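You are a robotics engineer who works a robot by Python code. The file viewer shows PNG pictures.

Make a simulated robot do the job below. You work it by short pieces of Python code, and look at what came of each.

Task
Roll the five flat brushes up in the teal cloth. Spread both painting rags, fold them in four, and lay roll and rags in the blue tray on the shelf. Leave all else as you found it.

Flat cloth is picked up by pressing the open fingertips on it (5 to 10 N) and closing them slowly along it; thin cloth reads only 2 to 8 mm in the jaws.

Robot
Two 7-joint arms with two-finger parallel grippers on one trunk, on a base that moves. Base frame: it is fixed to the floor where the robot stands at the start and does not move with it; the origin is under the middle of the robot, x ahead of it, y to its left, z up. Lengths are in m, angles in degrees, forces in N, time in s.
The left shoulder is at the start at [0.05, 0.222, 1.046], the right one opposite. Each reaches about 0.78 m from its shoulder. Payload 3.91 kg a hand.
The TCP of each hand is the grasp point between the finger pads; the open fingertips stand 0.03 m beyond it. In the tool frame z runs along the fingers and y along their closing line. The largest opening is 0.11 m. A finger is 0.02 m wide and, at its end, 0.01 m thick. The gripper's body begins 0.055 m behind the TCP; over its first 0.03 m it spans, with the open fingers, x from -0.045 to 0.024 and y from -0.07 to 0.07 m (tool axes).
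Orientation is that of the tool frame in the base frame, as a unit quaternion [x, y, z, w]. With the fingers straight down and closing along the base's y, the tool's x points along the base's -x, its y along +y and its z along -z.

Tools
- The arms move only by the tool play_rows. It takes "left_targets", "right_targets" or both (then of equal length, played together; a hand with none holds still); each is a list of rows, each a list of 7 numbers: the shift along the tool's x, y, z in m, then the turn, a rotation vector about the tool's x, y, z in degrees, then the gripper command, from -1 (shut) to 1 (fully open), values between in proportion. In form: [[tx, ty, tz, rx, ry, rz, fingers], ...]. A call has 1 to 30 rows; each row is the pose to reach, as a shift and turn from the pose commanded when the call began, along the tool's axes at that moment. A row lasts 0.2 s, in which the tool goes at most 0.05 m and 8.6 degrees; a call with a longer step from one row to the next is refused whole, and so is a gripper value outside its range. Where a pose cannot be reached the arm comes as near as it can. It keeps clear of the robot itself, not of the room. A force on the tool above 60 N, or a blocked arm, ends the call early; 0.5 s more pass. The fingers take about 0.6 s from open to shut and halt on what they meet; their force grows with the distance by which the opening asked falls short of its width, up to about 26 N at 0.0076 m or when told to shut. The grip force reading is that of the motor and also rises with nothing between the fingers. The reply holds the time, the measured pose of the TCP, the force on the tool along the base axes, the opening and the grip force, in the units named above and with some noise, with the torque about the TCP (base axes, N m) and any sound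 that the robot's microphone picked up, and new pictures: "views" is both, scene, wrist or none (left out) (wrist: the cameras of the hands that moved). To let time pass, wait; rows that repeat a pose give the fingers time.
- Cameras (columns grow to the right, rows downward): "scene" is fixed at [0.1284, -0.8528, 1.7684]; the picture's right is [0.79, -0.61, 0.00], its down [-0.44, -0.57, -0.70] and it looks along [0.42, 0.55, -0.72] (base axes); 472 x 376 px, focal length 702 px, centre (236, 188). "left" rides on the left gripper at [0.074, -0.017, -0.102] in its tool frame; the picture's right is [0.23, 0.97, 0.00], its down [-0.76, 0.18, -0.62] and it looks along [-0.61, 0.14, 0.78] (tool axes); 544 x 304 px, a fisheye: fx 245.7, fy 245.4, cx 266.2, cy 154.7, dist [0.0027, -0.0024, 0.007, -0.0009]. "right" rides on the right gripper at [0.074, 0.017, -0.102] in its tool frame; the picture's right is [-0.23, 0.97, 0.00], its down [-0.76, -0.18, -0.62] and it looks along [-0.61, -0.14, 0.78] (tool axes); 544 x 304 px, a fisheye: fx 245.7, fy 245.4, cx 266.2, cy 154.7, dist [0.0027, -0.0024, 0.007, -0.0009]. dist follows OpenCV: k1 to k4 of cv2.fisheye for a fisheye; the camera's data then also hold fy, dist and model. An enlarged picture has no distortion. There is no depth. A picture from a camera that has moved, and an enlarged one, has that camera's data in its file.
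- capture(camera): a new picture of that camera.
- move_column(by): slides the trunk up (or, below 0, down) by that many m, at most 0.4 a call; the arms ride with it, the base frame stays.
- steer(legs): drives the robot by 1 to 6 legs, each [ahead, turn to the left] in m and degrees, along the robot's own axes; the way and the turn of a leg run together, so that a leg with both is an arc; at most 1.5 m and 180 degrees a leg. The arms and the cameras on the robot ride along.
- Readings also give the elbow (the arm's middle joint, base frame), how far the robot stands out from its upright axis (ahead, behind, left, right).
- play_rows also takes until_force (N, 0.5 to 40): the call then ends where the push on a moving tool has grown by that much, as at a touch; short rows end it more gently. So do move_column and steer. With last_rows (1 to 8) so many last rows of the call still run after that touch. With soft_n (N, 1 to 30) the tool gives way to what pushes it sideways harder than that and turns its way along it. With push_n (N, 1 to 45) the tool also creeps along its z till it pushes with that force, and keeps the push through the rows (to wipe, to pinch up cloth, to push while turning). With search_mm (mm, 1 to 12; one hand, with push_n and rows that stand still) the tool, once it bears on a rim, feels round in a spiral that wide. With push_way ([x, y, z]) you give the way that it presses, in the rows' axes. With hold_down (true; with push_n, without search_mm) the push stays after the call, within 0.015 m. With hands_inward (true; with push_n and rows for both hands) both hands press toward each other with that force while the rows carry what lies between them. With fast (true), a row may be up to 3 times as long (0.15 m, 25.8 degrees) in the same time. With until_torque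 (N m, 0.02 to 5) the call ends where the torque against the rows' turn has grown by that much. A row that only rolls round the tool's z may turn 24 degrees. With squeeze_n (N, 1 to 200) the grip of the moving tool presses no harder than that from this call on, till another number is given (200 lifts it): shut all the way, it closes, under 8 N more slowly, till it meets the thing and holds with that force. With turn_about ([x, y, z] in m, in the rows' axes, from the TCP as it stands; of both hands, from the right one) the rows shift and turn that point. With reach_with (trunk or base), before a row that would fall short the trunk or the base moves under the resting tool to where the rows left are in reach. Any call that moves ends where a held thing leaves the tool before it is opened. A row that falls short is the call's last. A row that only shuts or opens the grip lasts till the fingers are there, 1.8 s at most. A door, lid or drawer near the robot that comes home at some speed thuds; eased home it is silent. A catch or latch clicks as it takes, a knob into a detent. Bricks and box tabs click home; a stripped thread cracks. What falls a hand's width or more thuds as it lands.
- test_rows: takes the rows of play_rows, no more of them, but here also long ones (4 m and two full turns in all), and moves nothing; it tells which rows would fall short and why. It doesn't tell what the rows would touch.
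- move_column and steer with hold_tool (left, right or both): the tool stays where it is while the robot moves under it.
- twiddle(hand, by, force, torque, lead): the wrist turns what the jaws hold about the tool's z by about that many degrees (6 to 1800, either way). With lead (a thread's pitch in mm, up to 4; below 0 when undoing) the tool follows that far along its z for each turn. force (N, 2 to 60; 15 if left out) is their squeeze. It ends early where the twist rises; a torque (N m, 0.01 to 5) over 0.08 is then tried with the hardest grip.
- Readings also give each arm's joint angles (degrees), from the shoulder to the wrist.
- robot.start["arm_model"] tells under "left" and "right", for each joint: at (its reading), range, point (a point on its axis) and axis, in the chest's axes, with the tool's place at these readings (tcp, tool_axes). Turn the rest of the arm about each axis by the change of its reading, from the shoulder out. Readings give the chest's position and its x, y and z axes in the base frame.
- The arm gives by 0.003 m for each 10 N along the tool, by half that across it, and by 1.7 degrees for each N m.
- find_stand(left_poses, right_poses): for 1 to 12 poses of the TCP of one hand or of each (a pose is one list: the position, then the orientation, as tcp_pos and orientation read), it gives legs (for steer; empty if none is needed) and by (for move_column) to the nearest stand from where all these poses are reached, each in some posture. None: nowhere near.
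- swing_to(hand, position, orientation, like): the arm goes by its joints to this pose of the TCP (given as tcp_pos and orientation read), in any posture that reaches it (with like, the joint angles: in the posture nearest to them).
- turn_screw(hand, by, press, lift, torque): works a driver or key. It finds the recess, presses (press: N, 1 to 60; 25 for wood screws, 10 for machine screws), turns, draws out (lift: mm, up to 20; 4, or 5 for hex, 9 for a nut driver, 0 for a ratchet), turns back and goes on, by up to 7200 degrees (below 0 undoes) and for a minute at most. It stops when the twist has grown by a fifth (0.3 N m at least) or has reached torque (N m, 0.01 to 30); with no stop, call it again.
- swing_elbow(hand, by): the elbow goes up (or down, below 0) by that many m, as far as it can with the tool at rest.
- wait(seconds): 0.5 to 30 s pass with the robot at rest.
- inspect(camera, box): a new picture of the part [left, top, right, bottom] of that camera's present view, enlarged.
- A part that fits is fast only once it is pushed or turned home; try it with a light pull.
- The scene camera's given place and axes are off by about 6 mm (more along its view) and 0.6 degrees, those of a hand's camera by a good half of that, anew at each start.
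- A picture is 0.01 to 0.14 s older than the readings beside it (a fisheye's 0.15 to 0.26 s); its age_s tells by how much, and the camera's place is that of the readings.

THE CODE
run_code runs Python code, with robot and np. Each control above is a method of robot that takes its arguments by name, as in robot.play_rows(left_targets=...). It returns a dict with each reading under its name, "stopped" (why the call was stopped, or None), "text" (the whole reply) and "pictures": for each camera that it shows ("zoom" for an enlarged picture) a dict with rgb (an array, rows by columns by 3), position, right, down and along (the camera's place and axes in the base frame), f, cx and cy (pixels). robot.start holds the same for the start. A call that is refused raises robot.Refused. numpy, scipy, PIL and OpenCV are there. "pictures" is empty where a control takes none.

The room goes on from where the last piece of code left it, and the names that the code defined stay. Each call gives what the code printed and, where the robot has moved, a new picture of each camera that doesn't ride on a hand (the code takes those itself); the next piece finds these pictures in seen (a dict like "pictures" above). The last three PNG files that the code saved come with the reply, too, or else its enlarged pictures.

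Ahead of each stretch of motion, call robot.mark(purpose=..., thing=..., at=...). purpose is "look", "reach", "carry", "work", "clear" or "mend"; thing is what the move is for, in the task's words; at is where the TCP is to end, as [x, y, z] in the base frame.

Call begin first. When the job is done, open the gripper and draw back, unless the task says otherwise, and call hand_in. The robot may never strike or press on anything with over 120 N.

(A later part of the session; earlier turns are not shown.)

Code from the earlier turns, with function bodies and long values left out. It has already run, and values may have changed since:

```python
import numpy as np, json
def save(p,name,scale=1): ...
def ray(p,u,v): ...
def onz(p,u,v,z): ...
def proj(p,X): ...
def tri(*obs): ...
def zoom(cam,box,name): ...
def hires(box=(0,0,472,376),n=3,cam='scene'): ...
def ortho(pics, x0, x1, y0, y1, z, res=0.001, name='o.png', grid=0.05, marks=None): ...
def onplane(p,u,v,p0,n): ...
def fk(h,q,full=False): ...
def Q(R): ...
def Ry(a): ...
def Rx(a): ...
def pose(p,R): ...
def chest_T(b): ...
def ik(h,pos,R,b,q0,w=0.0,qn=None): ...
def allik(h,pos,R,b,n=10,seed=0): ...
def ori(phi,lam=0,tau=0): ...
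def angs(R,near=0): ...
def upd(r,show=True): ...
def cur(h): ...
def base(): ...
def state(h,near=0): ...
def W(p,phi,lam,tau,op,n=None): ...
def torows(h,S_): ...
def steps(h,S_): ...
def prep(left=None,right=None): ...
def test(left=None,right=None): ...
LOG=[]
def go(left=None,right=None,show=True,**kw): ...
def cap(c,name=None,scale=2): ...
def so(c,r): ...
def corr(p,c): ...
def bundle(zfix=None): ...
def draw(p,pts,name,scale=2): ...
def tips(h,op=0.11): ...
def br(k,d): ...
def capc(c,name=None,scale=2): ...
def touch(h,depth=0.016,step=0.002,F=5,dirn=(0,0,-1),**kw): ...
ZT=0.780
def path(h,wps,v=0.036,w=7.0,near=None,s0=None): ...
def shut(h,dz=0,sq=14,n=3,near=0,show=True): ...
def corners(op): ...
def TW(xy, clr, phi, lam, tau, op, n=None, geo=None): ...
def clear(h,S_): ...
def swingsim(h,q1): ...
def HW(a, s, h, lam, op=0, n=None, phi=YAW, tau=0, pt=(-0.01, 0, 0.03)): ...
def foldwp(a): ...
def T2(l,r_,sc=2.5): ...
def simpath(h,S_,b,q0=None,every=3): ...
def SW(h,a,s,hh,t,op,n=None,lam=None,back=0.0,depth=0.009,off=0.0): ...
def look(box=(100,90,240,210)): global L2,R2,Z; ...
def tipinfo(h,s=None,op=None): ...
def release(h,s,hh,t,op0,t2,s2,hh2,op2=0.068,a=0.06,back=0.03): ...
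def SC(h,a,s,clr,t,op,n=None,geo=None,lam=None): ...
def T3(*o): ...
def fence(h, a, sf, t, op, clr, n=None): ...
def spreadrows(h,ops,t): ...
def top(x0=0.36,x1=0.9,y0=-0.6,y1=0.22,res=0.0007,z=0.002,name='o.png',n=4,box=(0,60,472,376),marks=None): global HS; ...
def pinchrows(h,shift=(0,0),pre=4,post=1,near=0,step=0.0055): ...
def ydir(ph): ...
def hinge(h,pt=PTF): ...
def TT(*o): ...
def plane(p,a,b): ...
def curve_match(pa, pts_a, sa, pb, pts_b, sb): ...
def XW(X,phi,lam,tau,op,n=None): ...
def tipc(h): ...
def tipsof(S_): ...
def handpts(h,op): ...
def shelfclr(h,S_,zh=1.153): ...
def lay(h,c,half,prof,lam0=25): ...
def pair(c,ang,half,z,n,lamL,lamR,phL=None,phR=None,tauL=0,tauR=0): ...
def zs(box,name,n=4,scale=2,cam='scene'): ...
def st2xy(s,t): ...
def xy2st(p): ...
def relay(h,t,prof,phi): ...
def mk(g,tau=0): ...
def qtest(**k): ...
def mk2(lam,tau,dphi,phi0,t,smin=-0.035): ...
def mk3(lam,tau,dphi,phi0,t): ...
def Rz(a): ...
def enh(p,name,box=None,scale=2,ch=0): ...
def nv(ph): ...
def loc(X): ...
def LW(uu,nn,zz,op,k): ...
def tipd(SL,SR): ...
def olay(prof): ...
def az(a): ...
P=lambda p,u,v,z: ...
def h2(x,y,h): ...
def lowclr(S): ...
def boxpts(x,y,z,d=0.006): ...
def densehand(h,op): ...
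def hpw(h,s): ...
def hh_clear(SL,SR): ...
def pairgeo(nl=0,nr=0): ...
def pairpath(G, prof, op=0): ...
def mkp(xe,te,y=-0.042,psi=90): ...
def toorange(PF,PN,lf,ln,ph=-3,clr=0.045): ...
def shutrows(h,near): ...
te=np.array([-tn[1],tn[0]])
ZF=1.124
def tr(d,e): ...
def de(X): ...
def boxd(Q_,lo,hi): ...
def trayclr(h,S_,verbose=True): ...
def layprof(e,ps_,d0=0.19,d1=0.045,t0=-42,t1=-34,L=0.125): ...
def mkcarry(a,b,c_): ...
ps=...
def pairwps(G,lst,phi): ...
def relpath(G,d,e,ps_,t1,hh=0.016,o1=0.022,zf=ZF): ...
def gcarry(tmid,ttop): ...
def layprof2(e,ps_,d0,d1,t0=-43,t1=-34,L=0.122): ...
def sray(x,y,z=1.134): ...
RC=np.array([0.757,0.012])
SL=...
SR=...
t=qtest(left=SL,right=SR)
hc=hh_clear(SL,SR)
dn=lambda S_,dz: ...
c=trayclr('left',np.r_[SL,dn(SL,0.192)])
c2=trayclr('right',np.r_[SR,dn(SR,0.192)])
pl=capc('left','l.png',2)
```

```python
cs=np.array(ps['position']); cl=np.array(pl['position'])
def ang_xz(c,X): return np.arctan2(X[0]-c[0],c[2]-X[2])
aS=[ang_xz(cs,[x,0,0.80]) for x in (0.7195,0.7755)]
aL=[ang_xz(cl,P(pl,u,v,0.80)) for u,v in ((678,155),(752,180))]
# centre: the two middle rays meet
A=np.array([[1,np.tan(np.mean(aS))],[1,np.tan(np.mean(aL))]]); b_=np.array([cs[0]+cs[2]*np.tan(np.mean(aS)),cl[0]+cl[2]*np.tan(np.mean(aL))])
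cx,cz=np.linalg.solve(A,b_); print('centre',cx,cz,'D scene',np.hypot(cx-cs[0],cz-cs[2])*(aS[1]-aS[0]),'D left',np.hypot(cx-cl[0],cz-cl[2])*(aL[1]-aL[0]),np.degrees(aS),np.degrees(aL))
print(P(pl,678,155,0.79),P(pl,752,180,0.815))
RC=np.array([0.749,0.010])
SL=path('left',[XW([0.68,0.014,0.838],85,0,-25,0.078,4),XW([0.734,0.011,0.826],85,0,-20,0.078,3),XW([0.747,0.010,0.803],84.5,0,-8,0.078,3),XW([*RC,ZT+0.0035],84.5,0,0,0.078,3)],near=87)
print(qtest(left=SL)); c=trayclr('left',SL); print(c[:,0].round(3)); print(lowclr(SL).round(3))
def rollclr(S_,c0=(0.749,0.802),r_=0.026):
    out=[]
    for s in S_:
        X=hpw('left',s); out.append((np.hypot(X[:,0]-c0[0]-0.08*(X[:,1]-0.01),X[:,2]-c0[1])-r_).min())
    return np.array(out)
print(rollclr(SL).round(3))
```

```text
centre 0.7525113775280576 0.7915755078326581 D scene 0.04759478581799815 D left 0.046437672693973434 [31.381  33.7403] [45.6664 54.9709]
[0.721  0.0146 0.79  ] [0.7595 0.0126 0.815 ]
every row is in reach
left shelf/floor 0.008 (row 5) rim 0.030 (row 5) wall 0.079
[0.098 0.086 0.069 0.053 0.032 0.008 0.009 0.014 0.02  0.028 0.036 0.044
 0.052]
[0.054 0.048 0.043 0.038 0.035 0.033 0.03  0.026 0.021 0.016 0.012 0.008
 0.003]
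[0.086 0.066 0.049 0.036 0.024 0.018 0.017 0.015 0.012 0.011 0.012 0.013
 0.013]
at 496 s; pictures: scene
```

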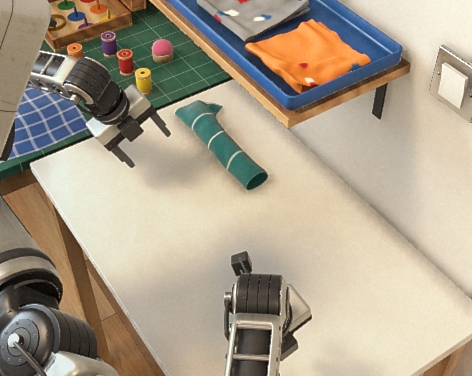

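```python
RC=np.array([0.751,0.010])
SL=path('left',[XW([0.68,0.014,0.830],85,0,-27,0.078,4),XW([0.733,0.011,0.818],85,0,-23,0.078,3),XW([0.748,0.010,0.800],84.5,0,-10,0.078,3),XW([*RC,ZT+0.0035],84.5,0,0,0.078,3)],near=87)
t=qtest(left=SL); c=trayclr('left',SL); rc=rollclr(SL,(0.751,0.800),0.027); print(t,rc.round(3),lowclr(SL).min())
if 'every row' in t and c[:,0].min()>0.015 and rc.min()>0.005 and lowclr(SL).min()>0.003:
    r=go(left=SL)
    pl=capc('left','l.png',2); g=zs((140,40,290,200),'g.png',3,2)
```

```text
left shelf/floor 0.020 (row 6) rim 0.040 (row 6) wall 0.077
every row is in reach [0.087 0.066 0.047 0.032 0.019 0.012 0.011 0.01  0.009 0.009 0.01  0.011
 0.012] 0.0034999999999999476
left [0.7508 0.0106 0.8125] [84.8 -0.1  0.2] open 0.0781 gf 0.1 F [0.2, -0.3, -1.7] q [76, 19, -69, 55, -110, 95, 118] el [0.5, 0.151, 0.984]
right [ 0.5011 -0.4547  0.8826] [ 85.4   9.9 -15.2] open 0.0302 gf 0.0 F [-1.3, -1.8, -1.9] q [120, 91, -116, 136, -92, 76, -41] el [0.232, -0.672, 1.046]
t 499.2 stopped None chest [0.1687, -0.1515, 1.0473] {}
["left joints allow a turn about the tool's z of: [290.0, -60.0]"]
at 499 s; pictures: scene, l.png, g.png
```

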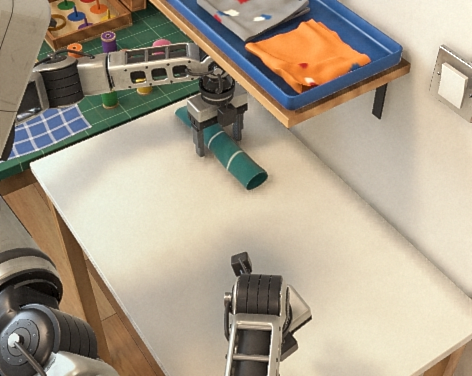

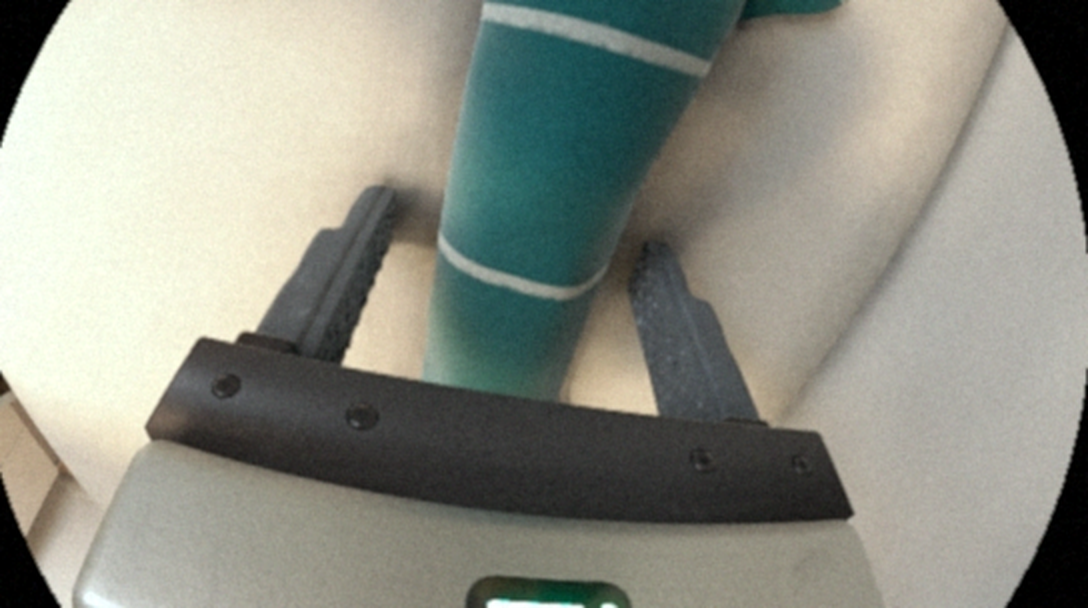

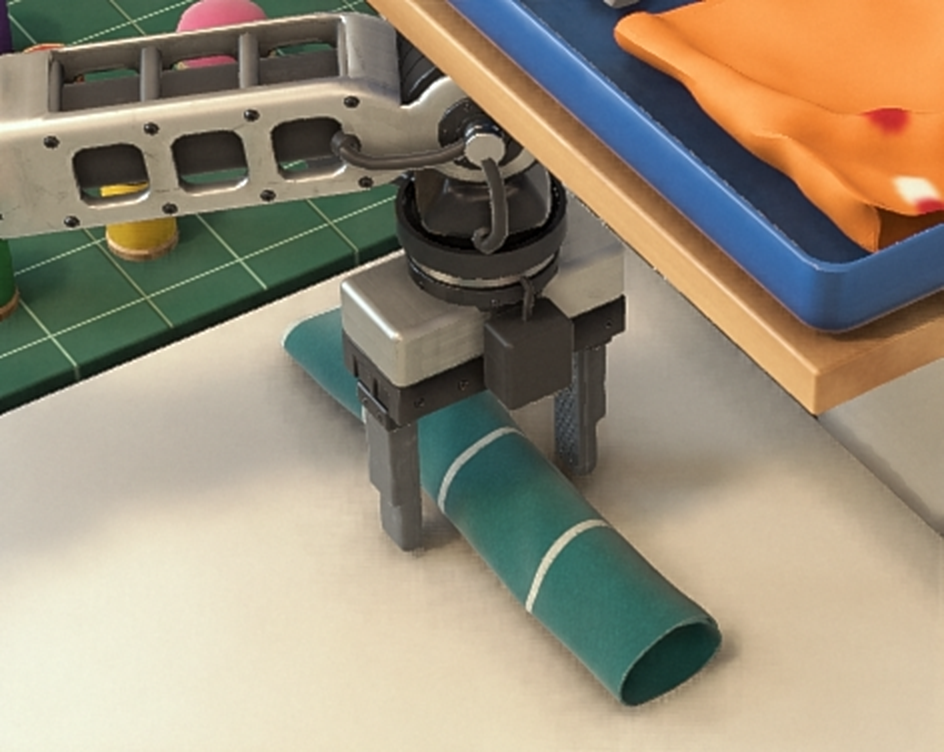

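```python
s=state('left',87); A=np.array([s]*7); A[:,6]=[0.066,0.056,0.047,0.038,0,0,0]; A[:,0]+=np.minimum(1,np.arange(1,8)/2)*0.0025
r=go(left=A,squeeze_n=8)
pl=capc('left','l.png',2); g=zs((160,80,290,200),'g.png',3,2)
```

```text
left [0.7528 0.0109 0.8128] [84.8 -0.1 -0.1] open 0.0335 gf 7.0 F [0.5, -1.4, -1.4] q [76, 19, -69, 55, -110, 95, 117] el [0.5, 0.15, 0.984]
right [ 0.5011 -0.4547  0.8825] [ 85.4   9.9 -15.2] open 0.0302 gf 0.1 F [-1.2, -1.8, -1.8] q [120, 91, -116, 136, -92, 76, -41] el [0.232, -0.672, 1.046]
t 503.3 stopped None chest [0.1686, -0.1515, 1.0473] {}
["left joints allow a turn about the tool's z of: [290.0, -60.0]"]
at 503 s; pictures: scene, l.png, g.png
```

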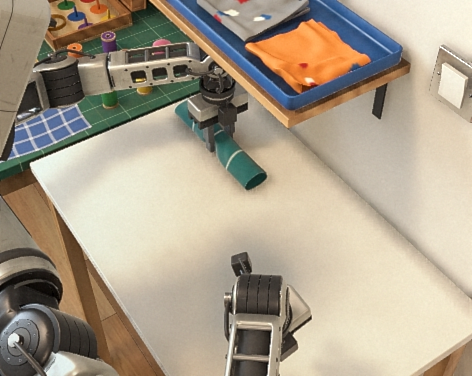

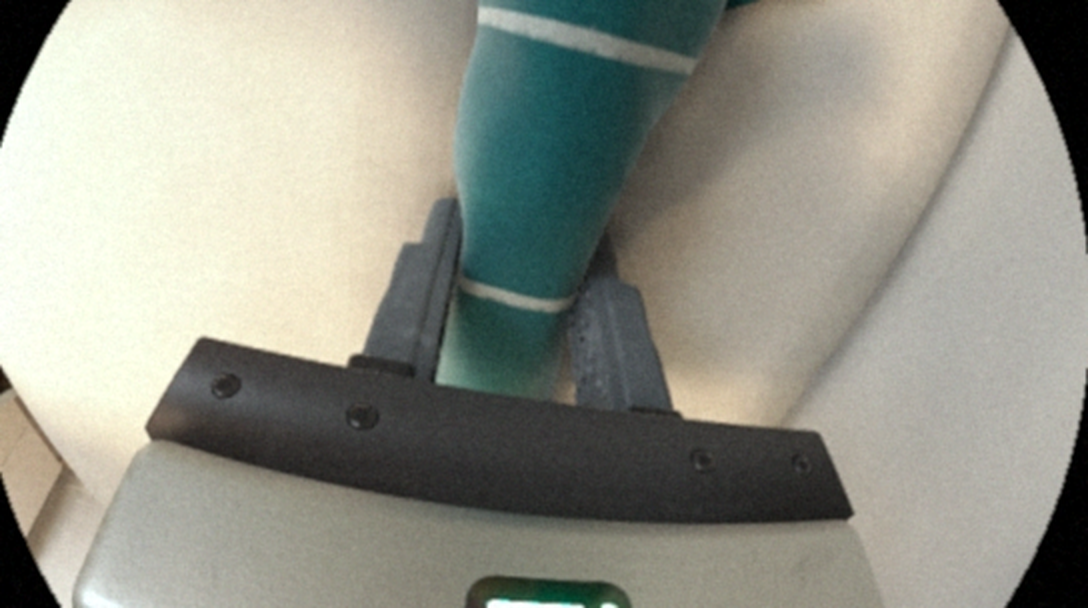

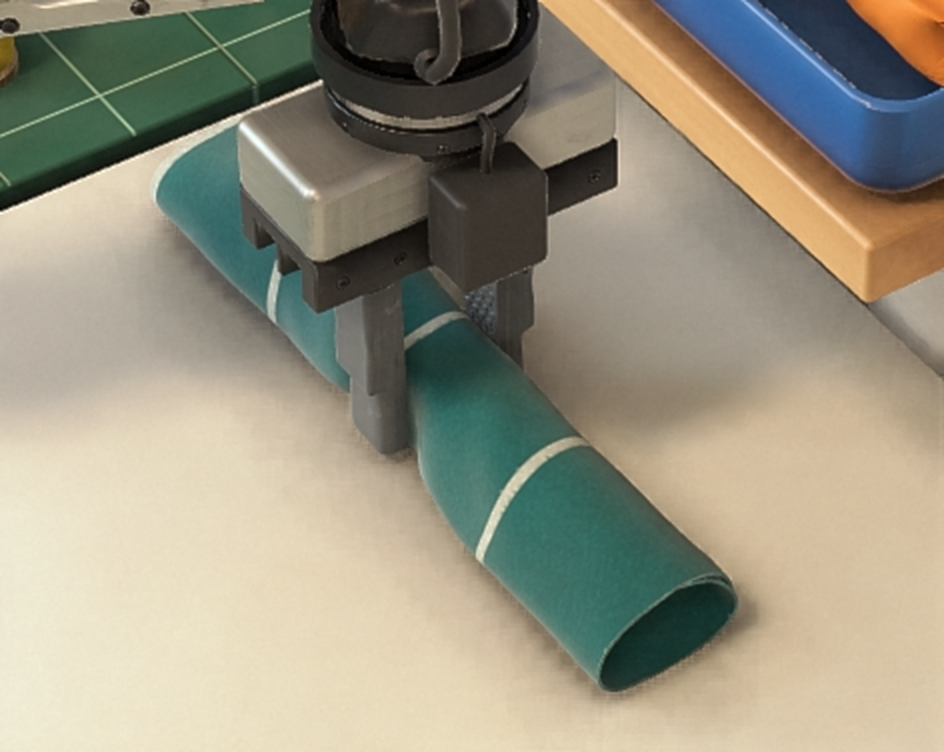

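```python
SL=path('left',[XW([0.751,0.0109,ZT+0.022],84.8,0,0,0,3),XW([0.735,0.012,ZT+0.033],84.8,0,0,0,3)],near=87)
t=qtest(left=SL); S2=SL.copy(); S2[:,6]=0.034; c=trayclr('left',S2); print(t)
if 'every row' in t and c[:,0].min()>0.015:
    robot.mark(purpose='carry',thing='roll of brushes (to the blue tray)',at=[*map(float,tr(0.04,0.307)),1.17])
    r=go(left=SL)
    pl=capc('left','l.png',2); g=zs((150,70,290,200),'g.png',3,2); w2=zs((120,0,440,120),'w2.png',2,2,'left')
```

```text
left shelf/floor 0.022 (row 5) rim 0.043 (row 5) wall 0.076
every row is in reach
left [0.7355 0.0114 0.8427] [84.8  0.2  0.3] open 0.0333 gf 7.2 F [0.7, -0.8, -2.0] q [77, 22, -68, 63, -108, 100, 122] el [0.497, 0.166, 0.992]
right [ 0.5012 -0.4547  0.8825] [ 85.4   9.9 -15.2] open 0.0302 gf 0.0 F [-1.2, -1.8, -2.0] q [120, 91, -116, 136, -92, 76, -41] el [0.232, -0.672, 1.046]
t 504.9 stopped None chest [0.1688, -0.1515, 1.0473] {}
["left joints allow a turn about the tool's z of: [290.0, -50.0]"]
at 505 s; pictures: scene, l.png, g.png, w2.png
```

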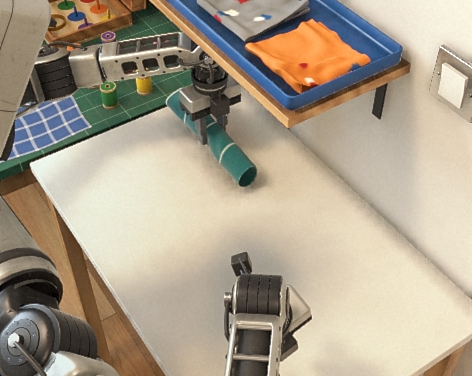

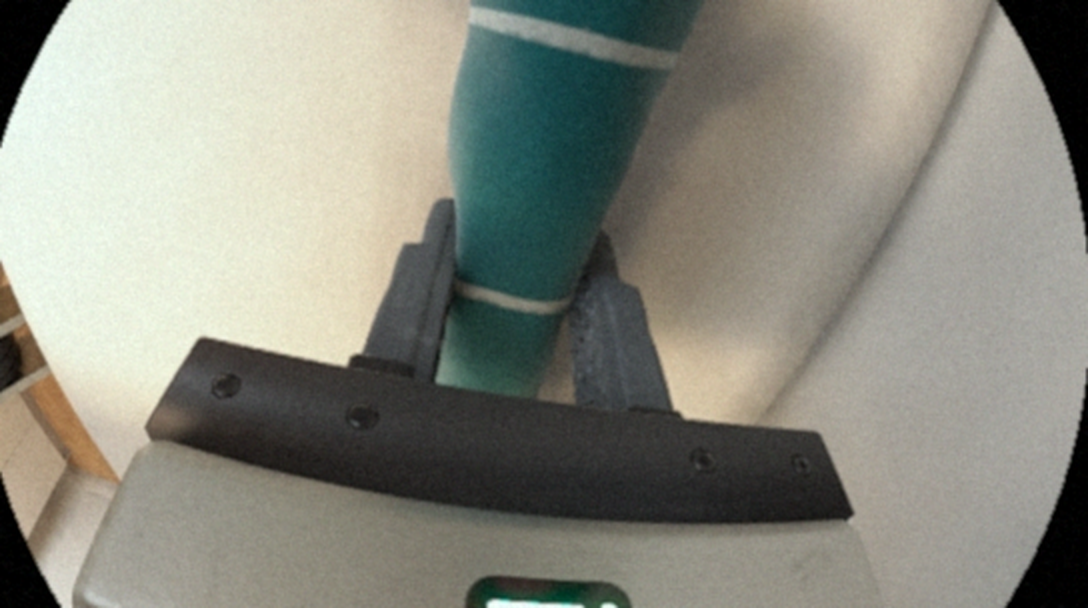

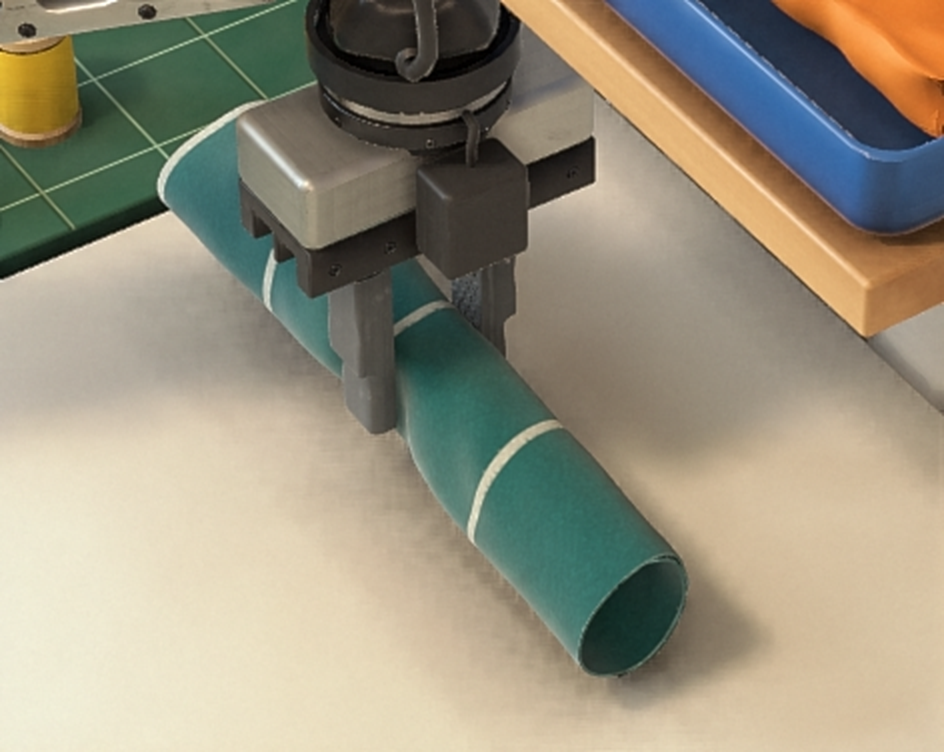

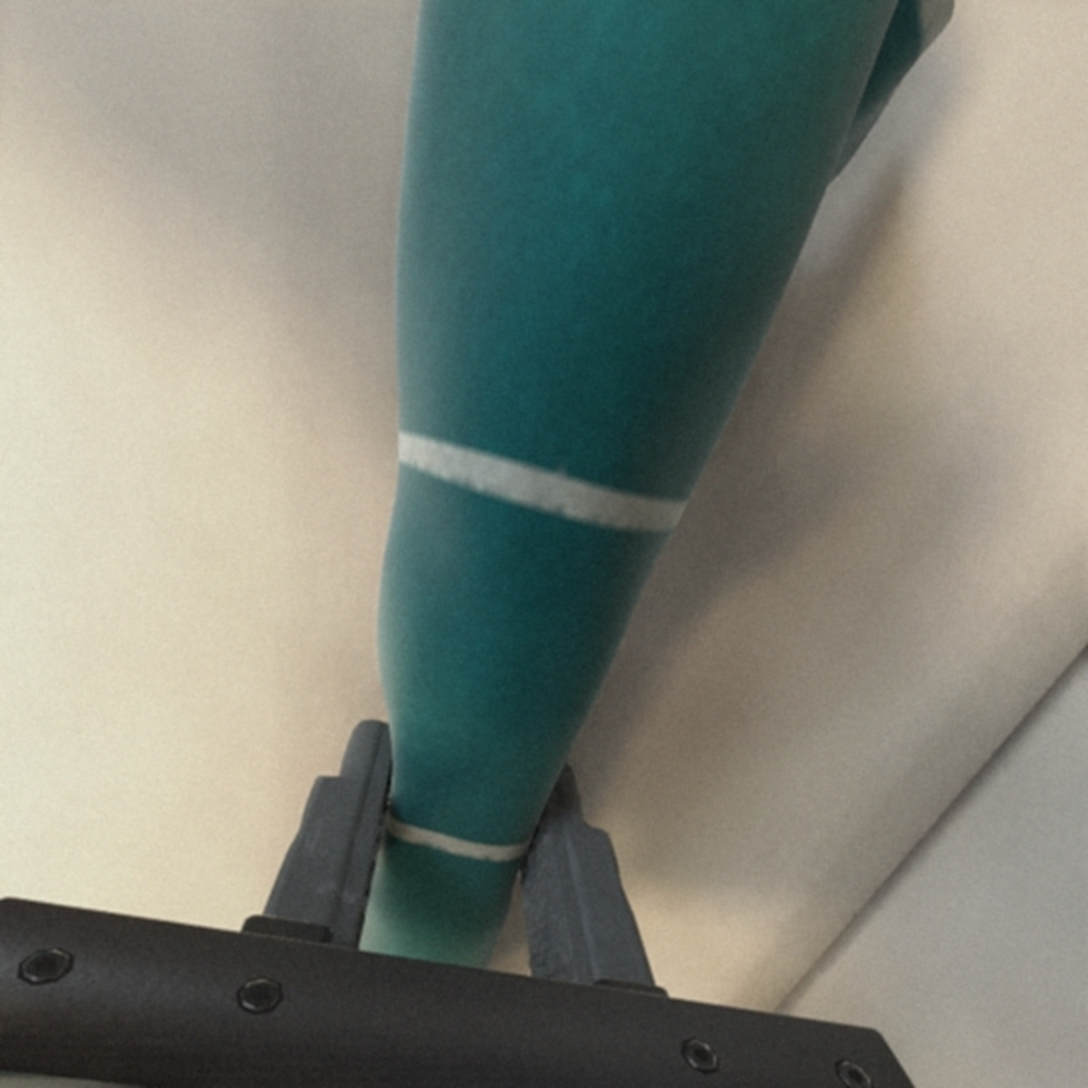

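```python
def onx(p,u,v,x):
    a_=P(p,u,v,0.8); c_=np.array(p['position']); d=a_-c_; return c_+d*(x-c_[0])/d[0]
print('right end centre',onx(g,634,615,0.7235),'bottom',onx(g,612,675,0.7235),'top',onx(g,645,562,0.7235))
print('left end top',onx(g,205,130,0.747),'mid stripe top',onx(g,425,314,0.735))
wr=zs((100,0,444,200),'wr.png',3,2,'right')
```

```text
right end centre [ 0.7235 -0.1199  0.8135] bottom [ 0.7235 -0.1083  0.7755] top [ 0.7235 -0.1253  0.8422]
left end top [0.747 0.161 0.829] mid stripe top [0.735  0.0088 0.8504]
at 505 s; pictures: wr.png
```

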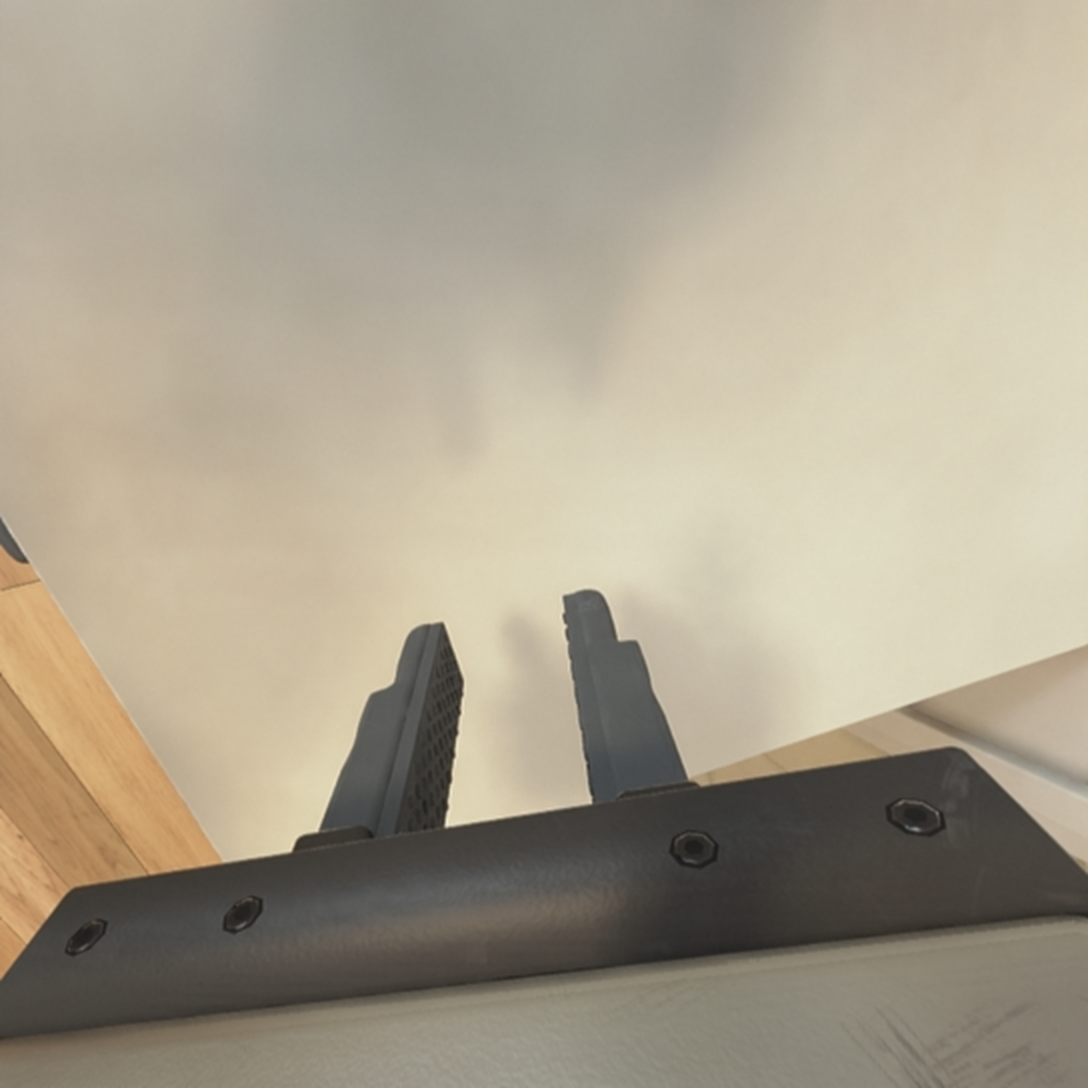

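```python
SL=path('left',[XW([0.68,0.018,ZT+0.036],85,-2,0,0,3),XW([0.615,0.022,ZT+0.046],85.3,-3,0,0,3),XW([0.585,0.024,ZT+0.10],85.5,-3,0,0,4)],near=87)
t=qtest(left=SL); S2=SL.copy(); S2[:,6]=0.034; c=trayclr('left',np.r_[S2,[S2[-1]+[0,0,a,0,0,0,0] for a in np.linspace(0,0.19,8)]]); print(t,c[:,0].round(3))
if 'every row' in t and c[:,0].min()>0.012:
    r=go(left=SL)
    pl=capc('left','l.png',2); g=zs((70,60,230,220),'g.png',3,2); w2=zs((120,0,440,120),'w2.png',2,2,'left')
```

```text
left shelf/floor 0.011 (row 5) rim 0.021 (row 14) wall 0.110
every row is in reach [0.021 0.02  0.018 0.015 0.013 0.011 0.017 0.027 0.033 0.036 0.036 0.036
 0.023 0.012 0.012 0.012 0.012 0.032]
at 505 s; pictures: scene
```

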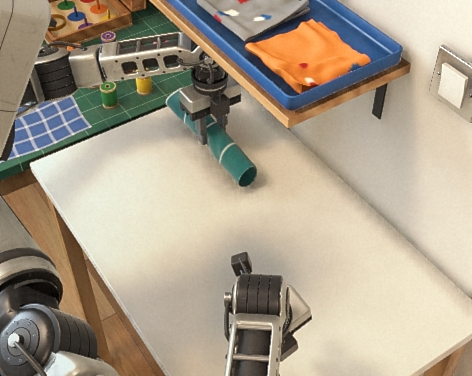

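```python
SL=path('left',[XW([0.675,0.018,ZT+0.034],85,-2,0,0,3),XW([0.603,0.022,ZT+0.042],85.3,-3,0,0,3),XW([0.568,0.024,ZT+0.10],85.5,-3,0,0,4)],near=87)
t=qtest(left=SL); S2=SL.copy(); S2[:,6]=0.034; c=trayclr('left',np.r_[S2,[S2[-1]+[0,0,a,0,0,0,0] for a in np.linspace(0,0.19,8)]]); print(t,c[:,0].round(3))
if 'every row' in t and c[:,0].min()>0.015:
    r=go(left=SL)
    pl=capc('left','l.png',2); g=zs((70,60,230,220),'g.png',3,2); w2=zs((120,0,440,120),'w2.png',2,2,'left')
```

```text
left shelf/floor 0.017 (row 4) rim 0.038 (row 4) wall 0.111
every row is in reach [0.022 0.021 0.02  0.018 0.017 0.022 0.031 0.042 0.05  0.053 0.053 0.053
 0.035 0.029 0.029 0.029 0.029 0.041]
left [0.5681 0.026  0.91  ] [85.2 -3.2  0. ] open 0.0333 gf 7.3 F [-0.3, 1.1, -2.5] q [81, 48, -69, 113, -88, 103, 150] el [0.432, 0.279, 1.022]
right [ 0.5012 -0.4547  0.8826] [ 85.4   9.9 -15.2] open 0.0302 gf 0.1 F [-0.6, -2.4, -1.3] q [120, 91, -116, 136, -92, 76, -41] el [0.232, -0.672, 1.046]
t 508.0 stopped None chest [0.1687, -0.1515, 1.0474] {}
["left joints allow a turn about the tool's z of: [320.0, -20.0]"]
at 509 s; pictures: scene, l.png, g.png, w2.png
```

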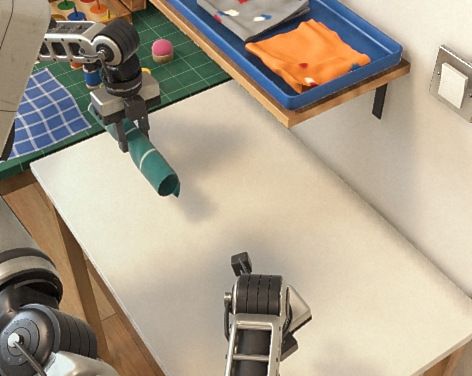

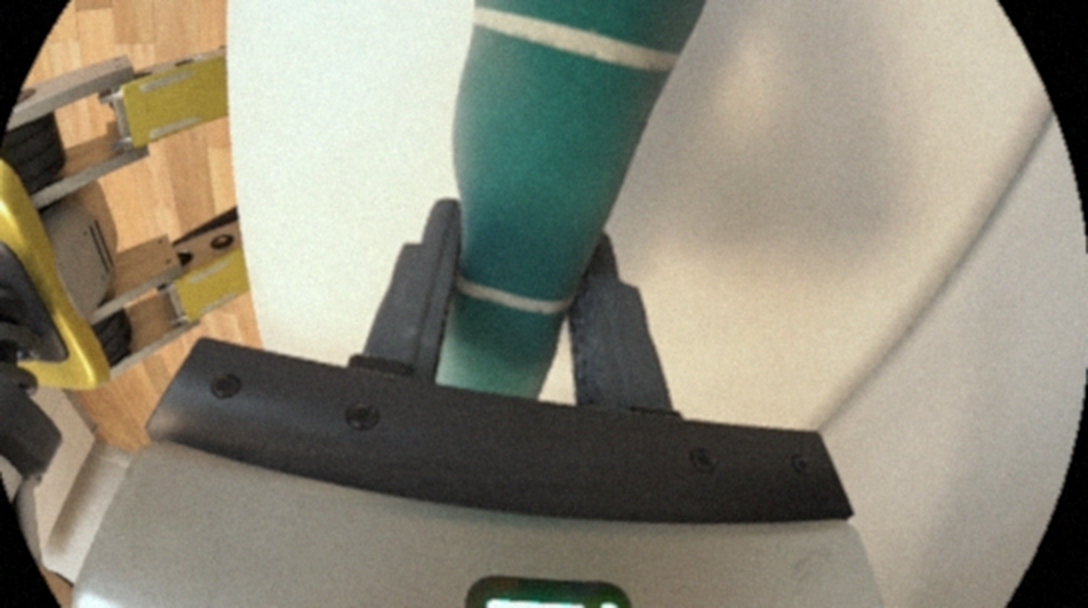

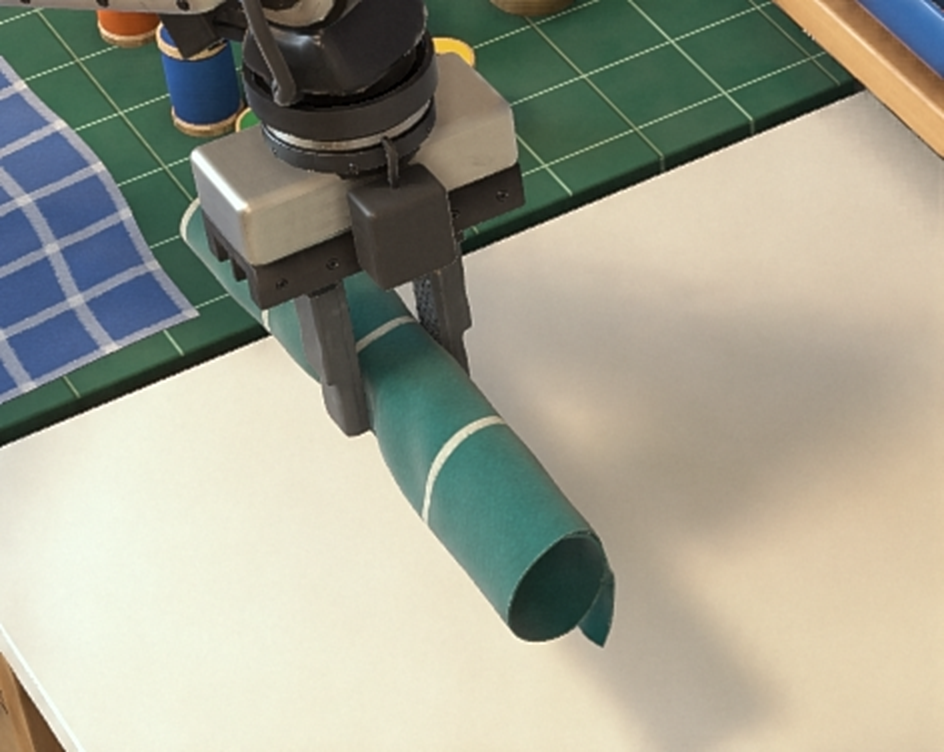

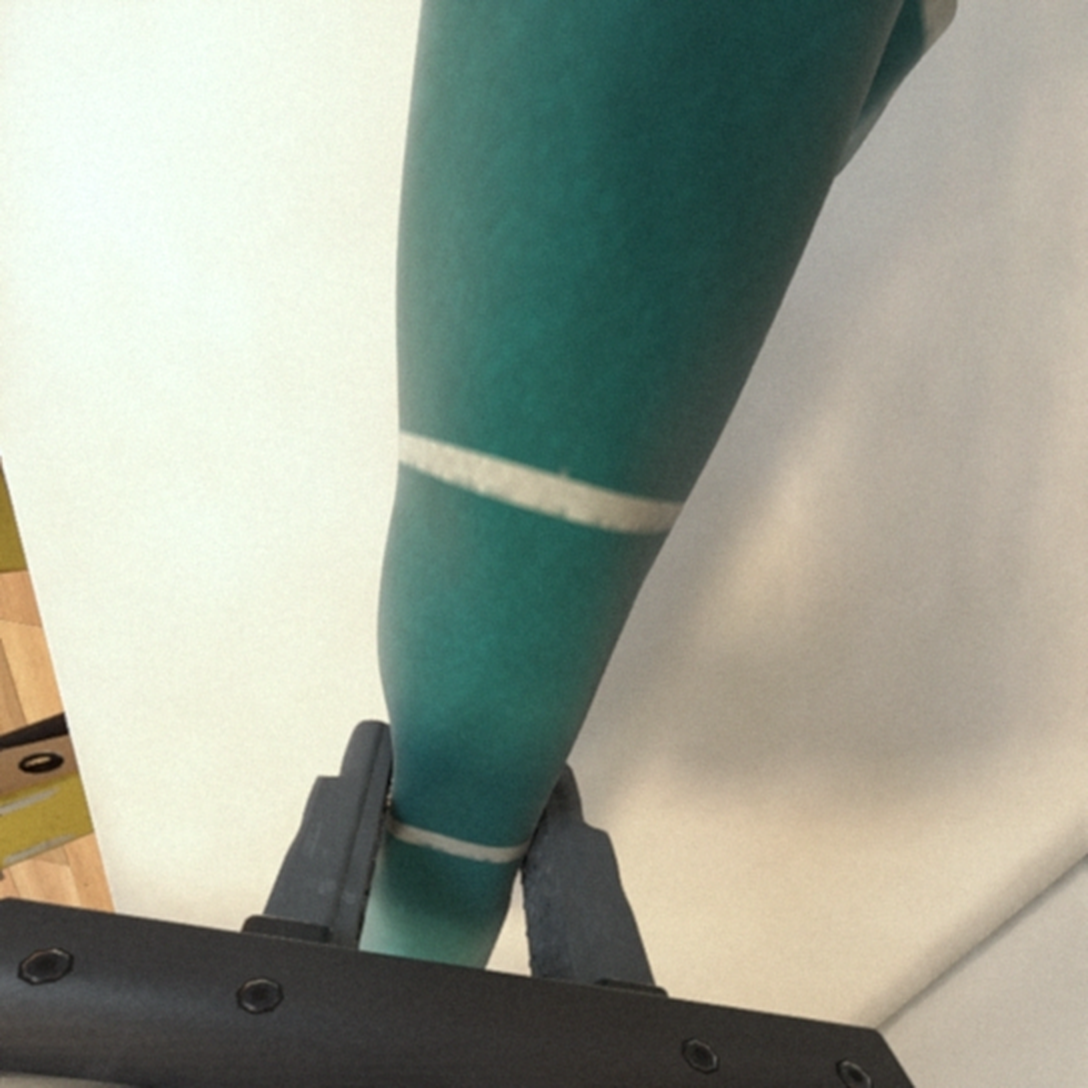

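```python
r=robot.move_column(by=0.19); LOG.append(r['text']); upd(r,True)
eR=0.311
def RW(d,z,n,op=0,lam=-3): return XW([*tr(d,eR),z],85.5,lam,0,op,n)
SL=path('left',[RW(-0.102,1.135,3),RW(-0.075,1.183,3)],near=87)
t=qtest(left=SL); S2=SL.copy(); S2[:,6]=0.034; c=trayclr('left',S2); print(t)
if r['stopped'] is None and r['left_opening']>0.025 and 'every row' in t and c.min()>0.015:
    r=go(left=SL)
    pl=capc('left','l.png',2); g=zs((70,0,270,130),'g.png',3,2); w2=zs((120,0,440,120),'w2.png',2,2,'left')
```

```text
left [0.568  0.0263 1.0989] [85.2 -3.2  0. ] open 0.0333 gf 6.3 F [-0.6, 0.0, -1.6] q [81, 48, -69, 114, -88, 103, 150] el [0.431, 0.279, 1.212]
right [ 0.5011 -0.4545  1.0716] [ 85.4   9.9 -15. ] open 0.0302 gf 0.0 F [-0.1, -1.6, -2.1] q [120, 91, -116, 136, -93, 76, -41] el [0.232, -0.672, 1.236]
t 511.4 stopped None chest [0.1689, -0.1514, 1.2373] {}
left shelf/floor 0.059 (row 0) rim 0.044 (row 0) wall 0.225
every row is in reach
left [0.6036 0.0206 1.2137] [85.6 -2.8 -0.1] open 0.0333 gf 6.8 F [-2.1, -1.6, -3.6] q [112, 42, -88, 96, -70, 102, 143] el [0.439, 0.253, 1.324]
right [ 0.5011 -0.4545  1.0721] [ 85.4   9.9 -15.2] open 0.0302 gf 0.1 F [-0.7, -2.1, -0.6] q [120, 91, -116, 136, -92, 76, -41] el [0.232, -0.672, 1.236]
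t 513.1 stopped None chest [0.1687, -0.1514, 1.2372] {}
["left joints allow a turn about the tool's z of: [320.0, -30.0]"]
at 514 s; pictures: scene, l.png, g.png, w2.png
```

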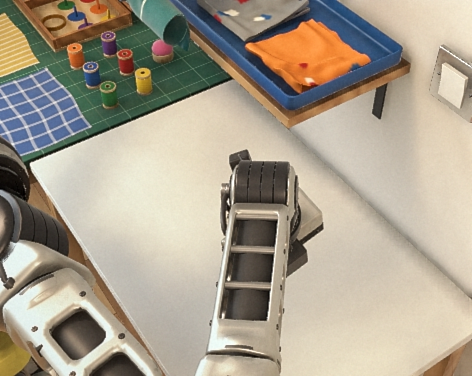

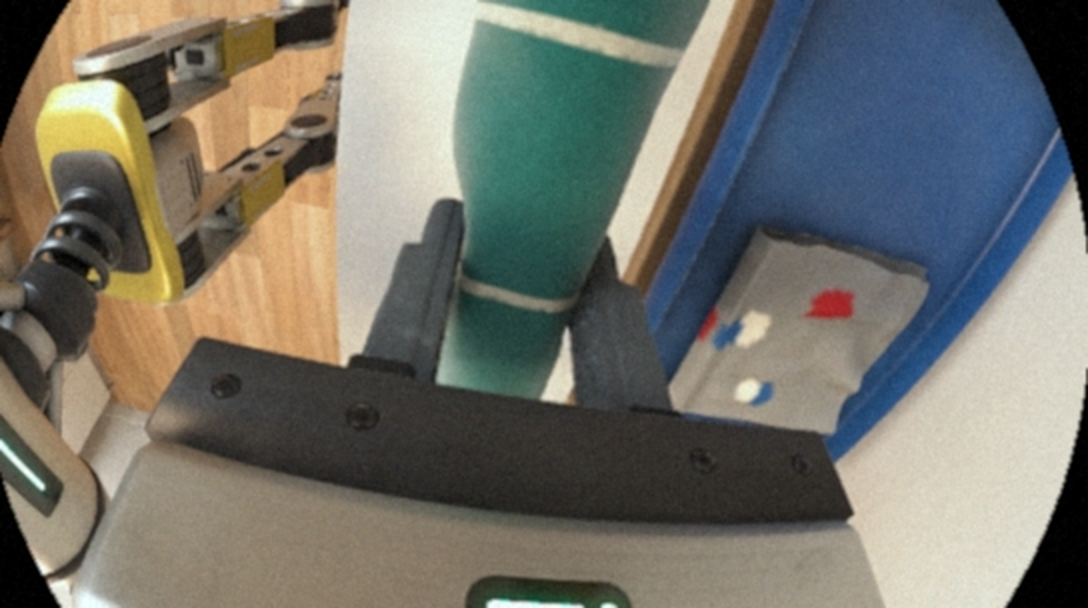

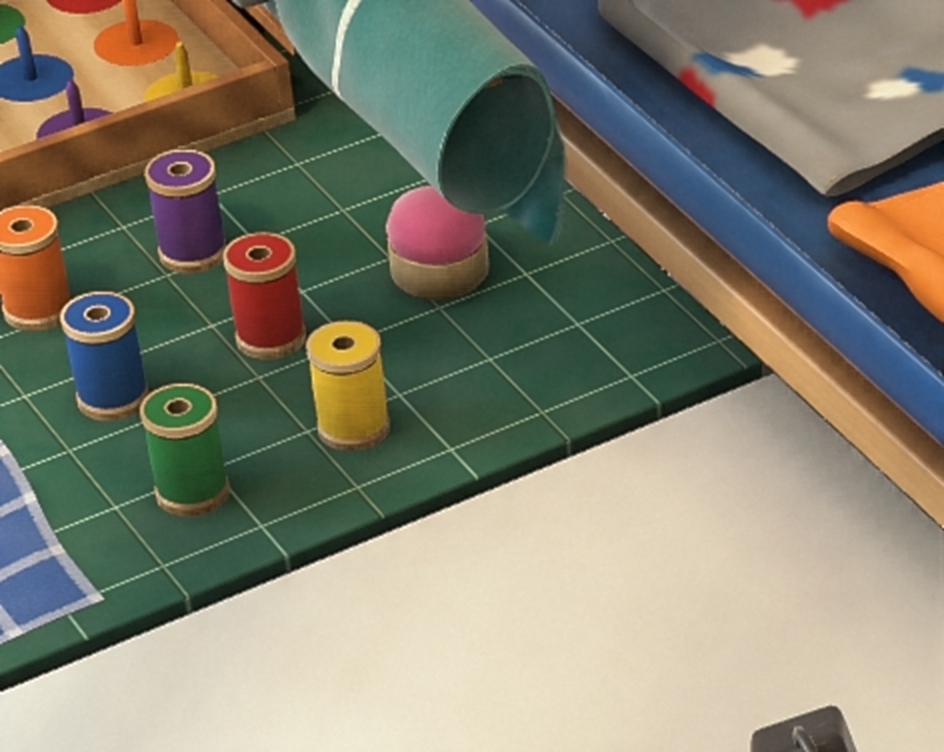

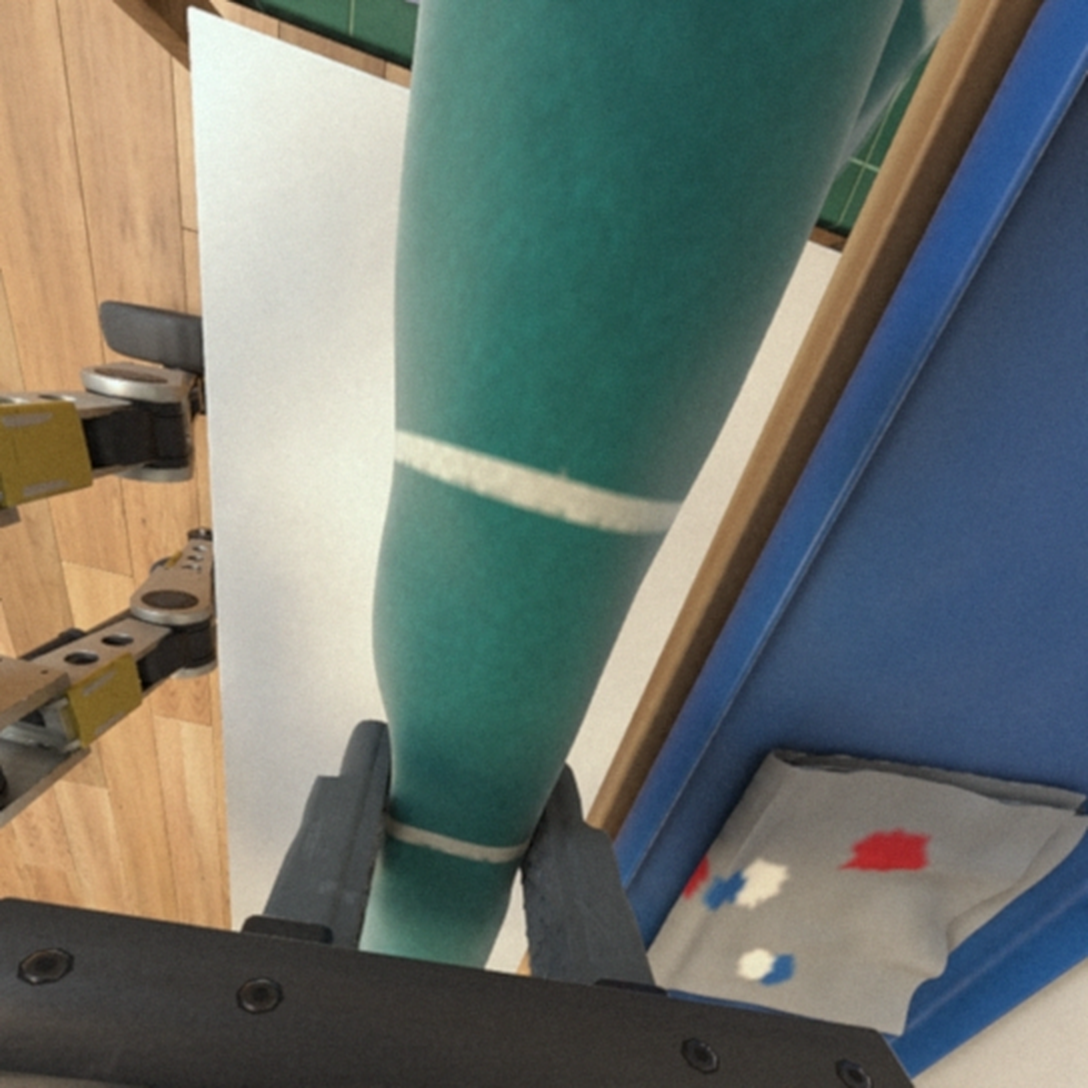

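```python
def one(p,u,v,e_):
    a_=P(p,u,v,1.15); c_=np.array(p['position']); d=a_-c_; k=(e_-de(c_)[1])/(d[:2]@te); X=c_+d*k; return np.r_[de(X),X[2]].round(3)
for e_ in (eR-0.135,eR-0.14):
    print('centre',one(g,497,137,e_),'bottom',one(g,490,211,e_),'top',one(g,510,66,e_),'flap',one(g,553,243,e_+0.012))
SL=path('left',[RW(-0.03,1.184,3),RW(0.006,1.178,3),RW(0.030,1.164,3),RW(0.042,1.152,2),RW(0.046,1.139,3,lam=-1.5)],near=87)
t=qtest(left=SL); S2=SL.copy(); S2[:,6]=0.034; c=trayclr('left',S2); print(t,c[:,1].round(3))
```

```text
centre [-0.078  0.176  1.195] bottom [-0.083  0.176  1.17 ] top [-0.072  0.176  1.218] flap [-0.055  0.188  1.14 ]
centre [-0.081  0.171  1.199] bottom [-0.085  0.171  1.174] top [-0.074  0.171  1.221] flap [-0.057  0.183  1.144]
left shelf/floor 0.015 (row 13) rim 0.007 (row 9) wall 0.104
every row is in reach [0.04  0.033 0.031 0.03  0.03  0.027 0.022 0.017 0.011 0.007 0.009 0.011
 0.012 0.013]
at 514 s; pictures: scene
```

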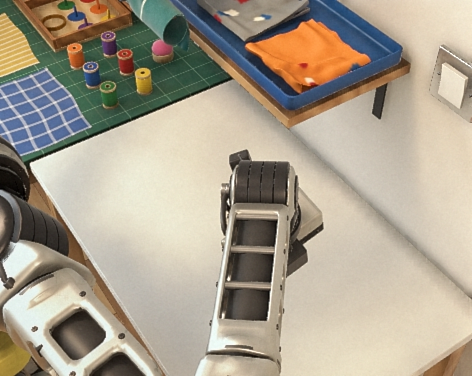

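```python
SL=path('left',[RW(-0.03,1.180,3),RW(0.006,1.174,3),RW(0.032,1.163,3),RW(0.043,1.152,2),RW(0.048,1.138,3,lam=-1.5)],near=87)
t=qtest(left=SL); S2=SL.copy(); S2[:,6]=0.034; c=trayclr('left',S2); print(t)
if 'every row' in t and c.min()>0.007:
    r=go(left=SL)
    pl=capc('left','l.png',2); g=zs((160,0,330,110),'g.png',3,2); w2=zs((120,0,440,120),'w2.png',2,2,'left')
```

```text
left shelf/floor 0.014 (row 13) rim 0.007 (row 9) wall 0.102
every row is in reach
left [0.7262 0.0104 1.1676] [85.5 -1.6  0.1] open 0.0333 gf 6.3 F [-0.6, -0.6, -2.8] q [104, 24, -92, 61, -79, 99, 124] el [0.491, 0.174, 1.305]
right [ 0.5012 -0.4544  1.0722] [ 85.4   9.9 -15.2] open 0.0302 gf 0.0 F [-0.5, -1.6, -1.5] q [120, 91, -116, 136, -92, 76, -41] el [0.232, -0.672, 1.236]
t 517.4 stopped None chest [0.1688, -0.1514, 1.2372] {}
["left joints allow a turn about the tool's z of: [290.0, -50.0]"]
at 518 s; pictures: scene, l.png, g.png, w2.png
```

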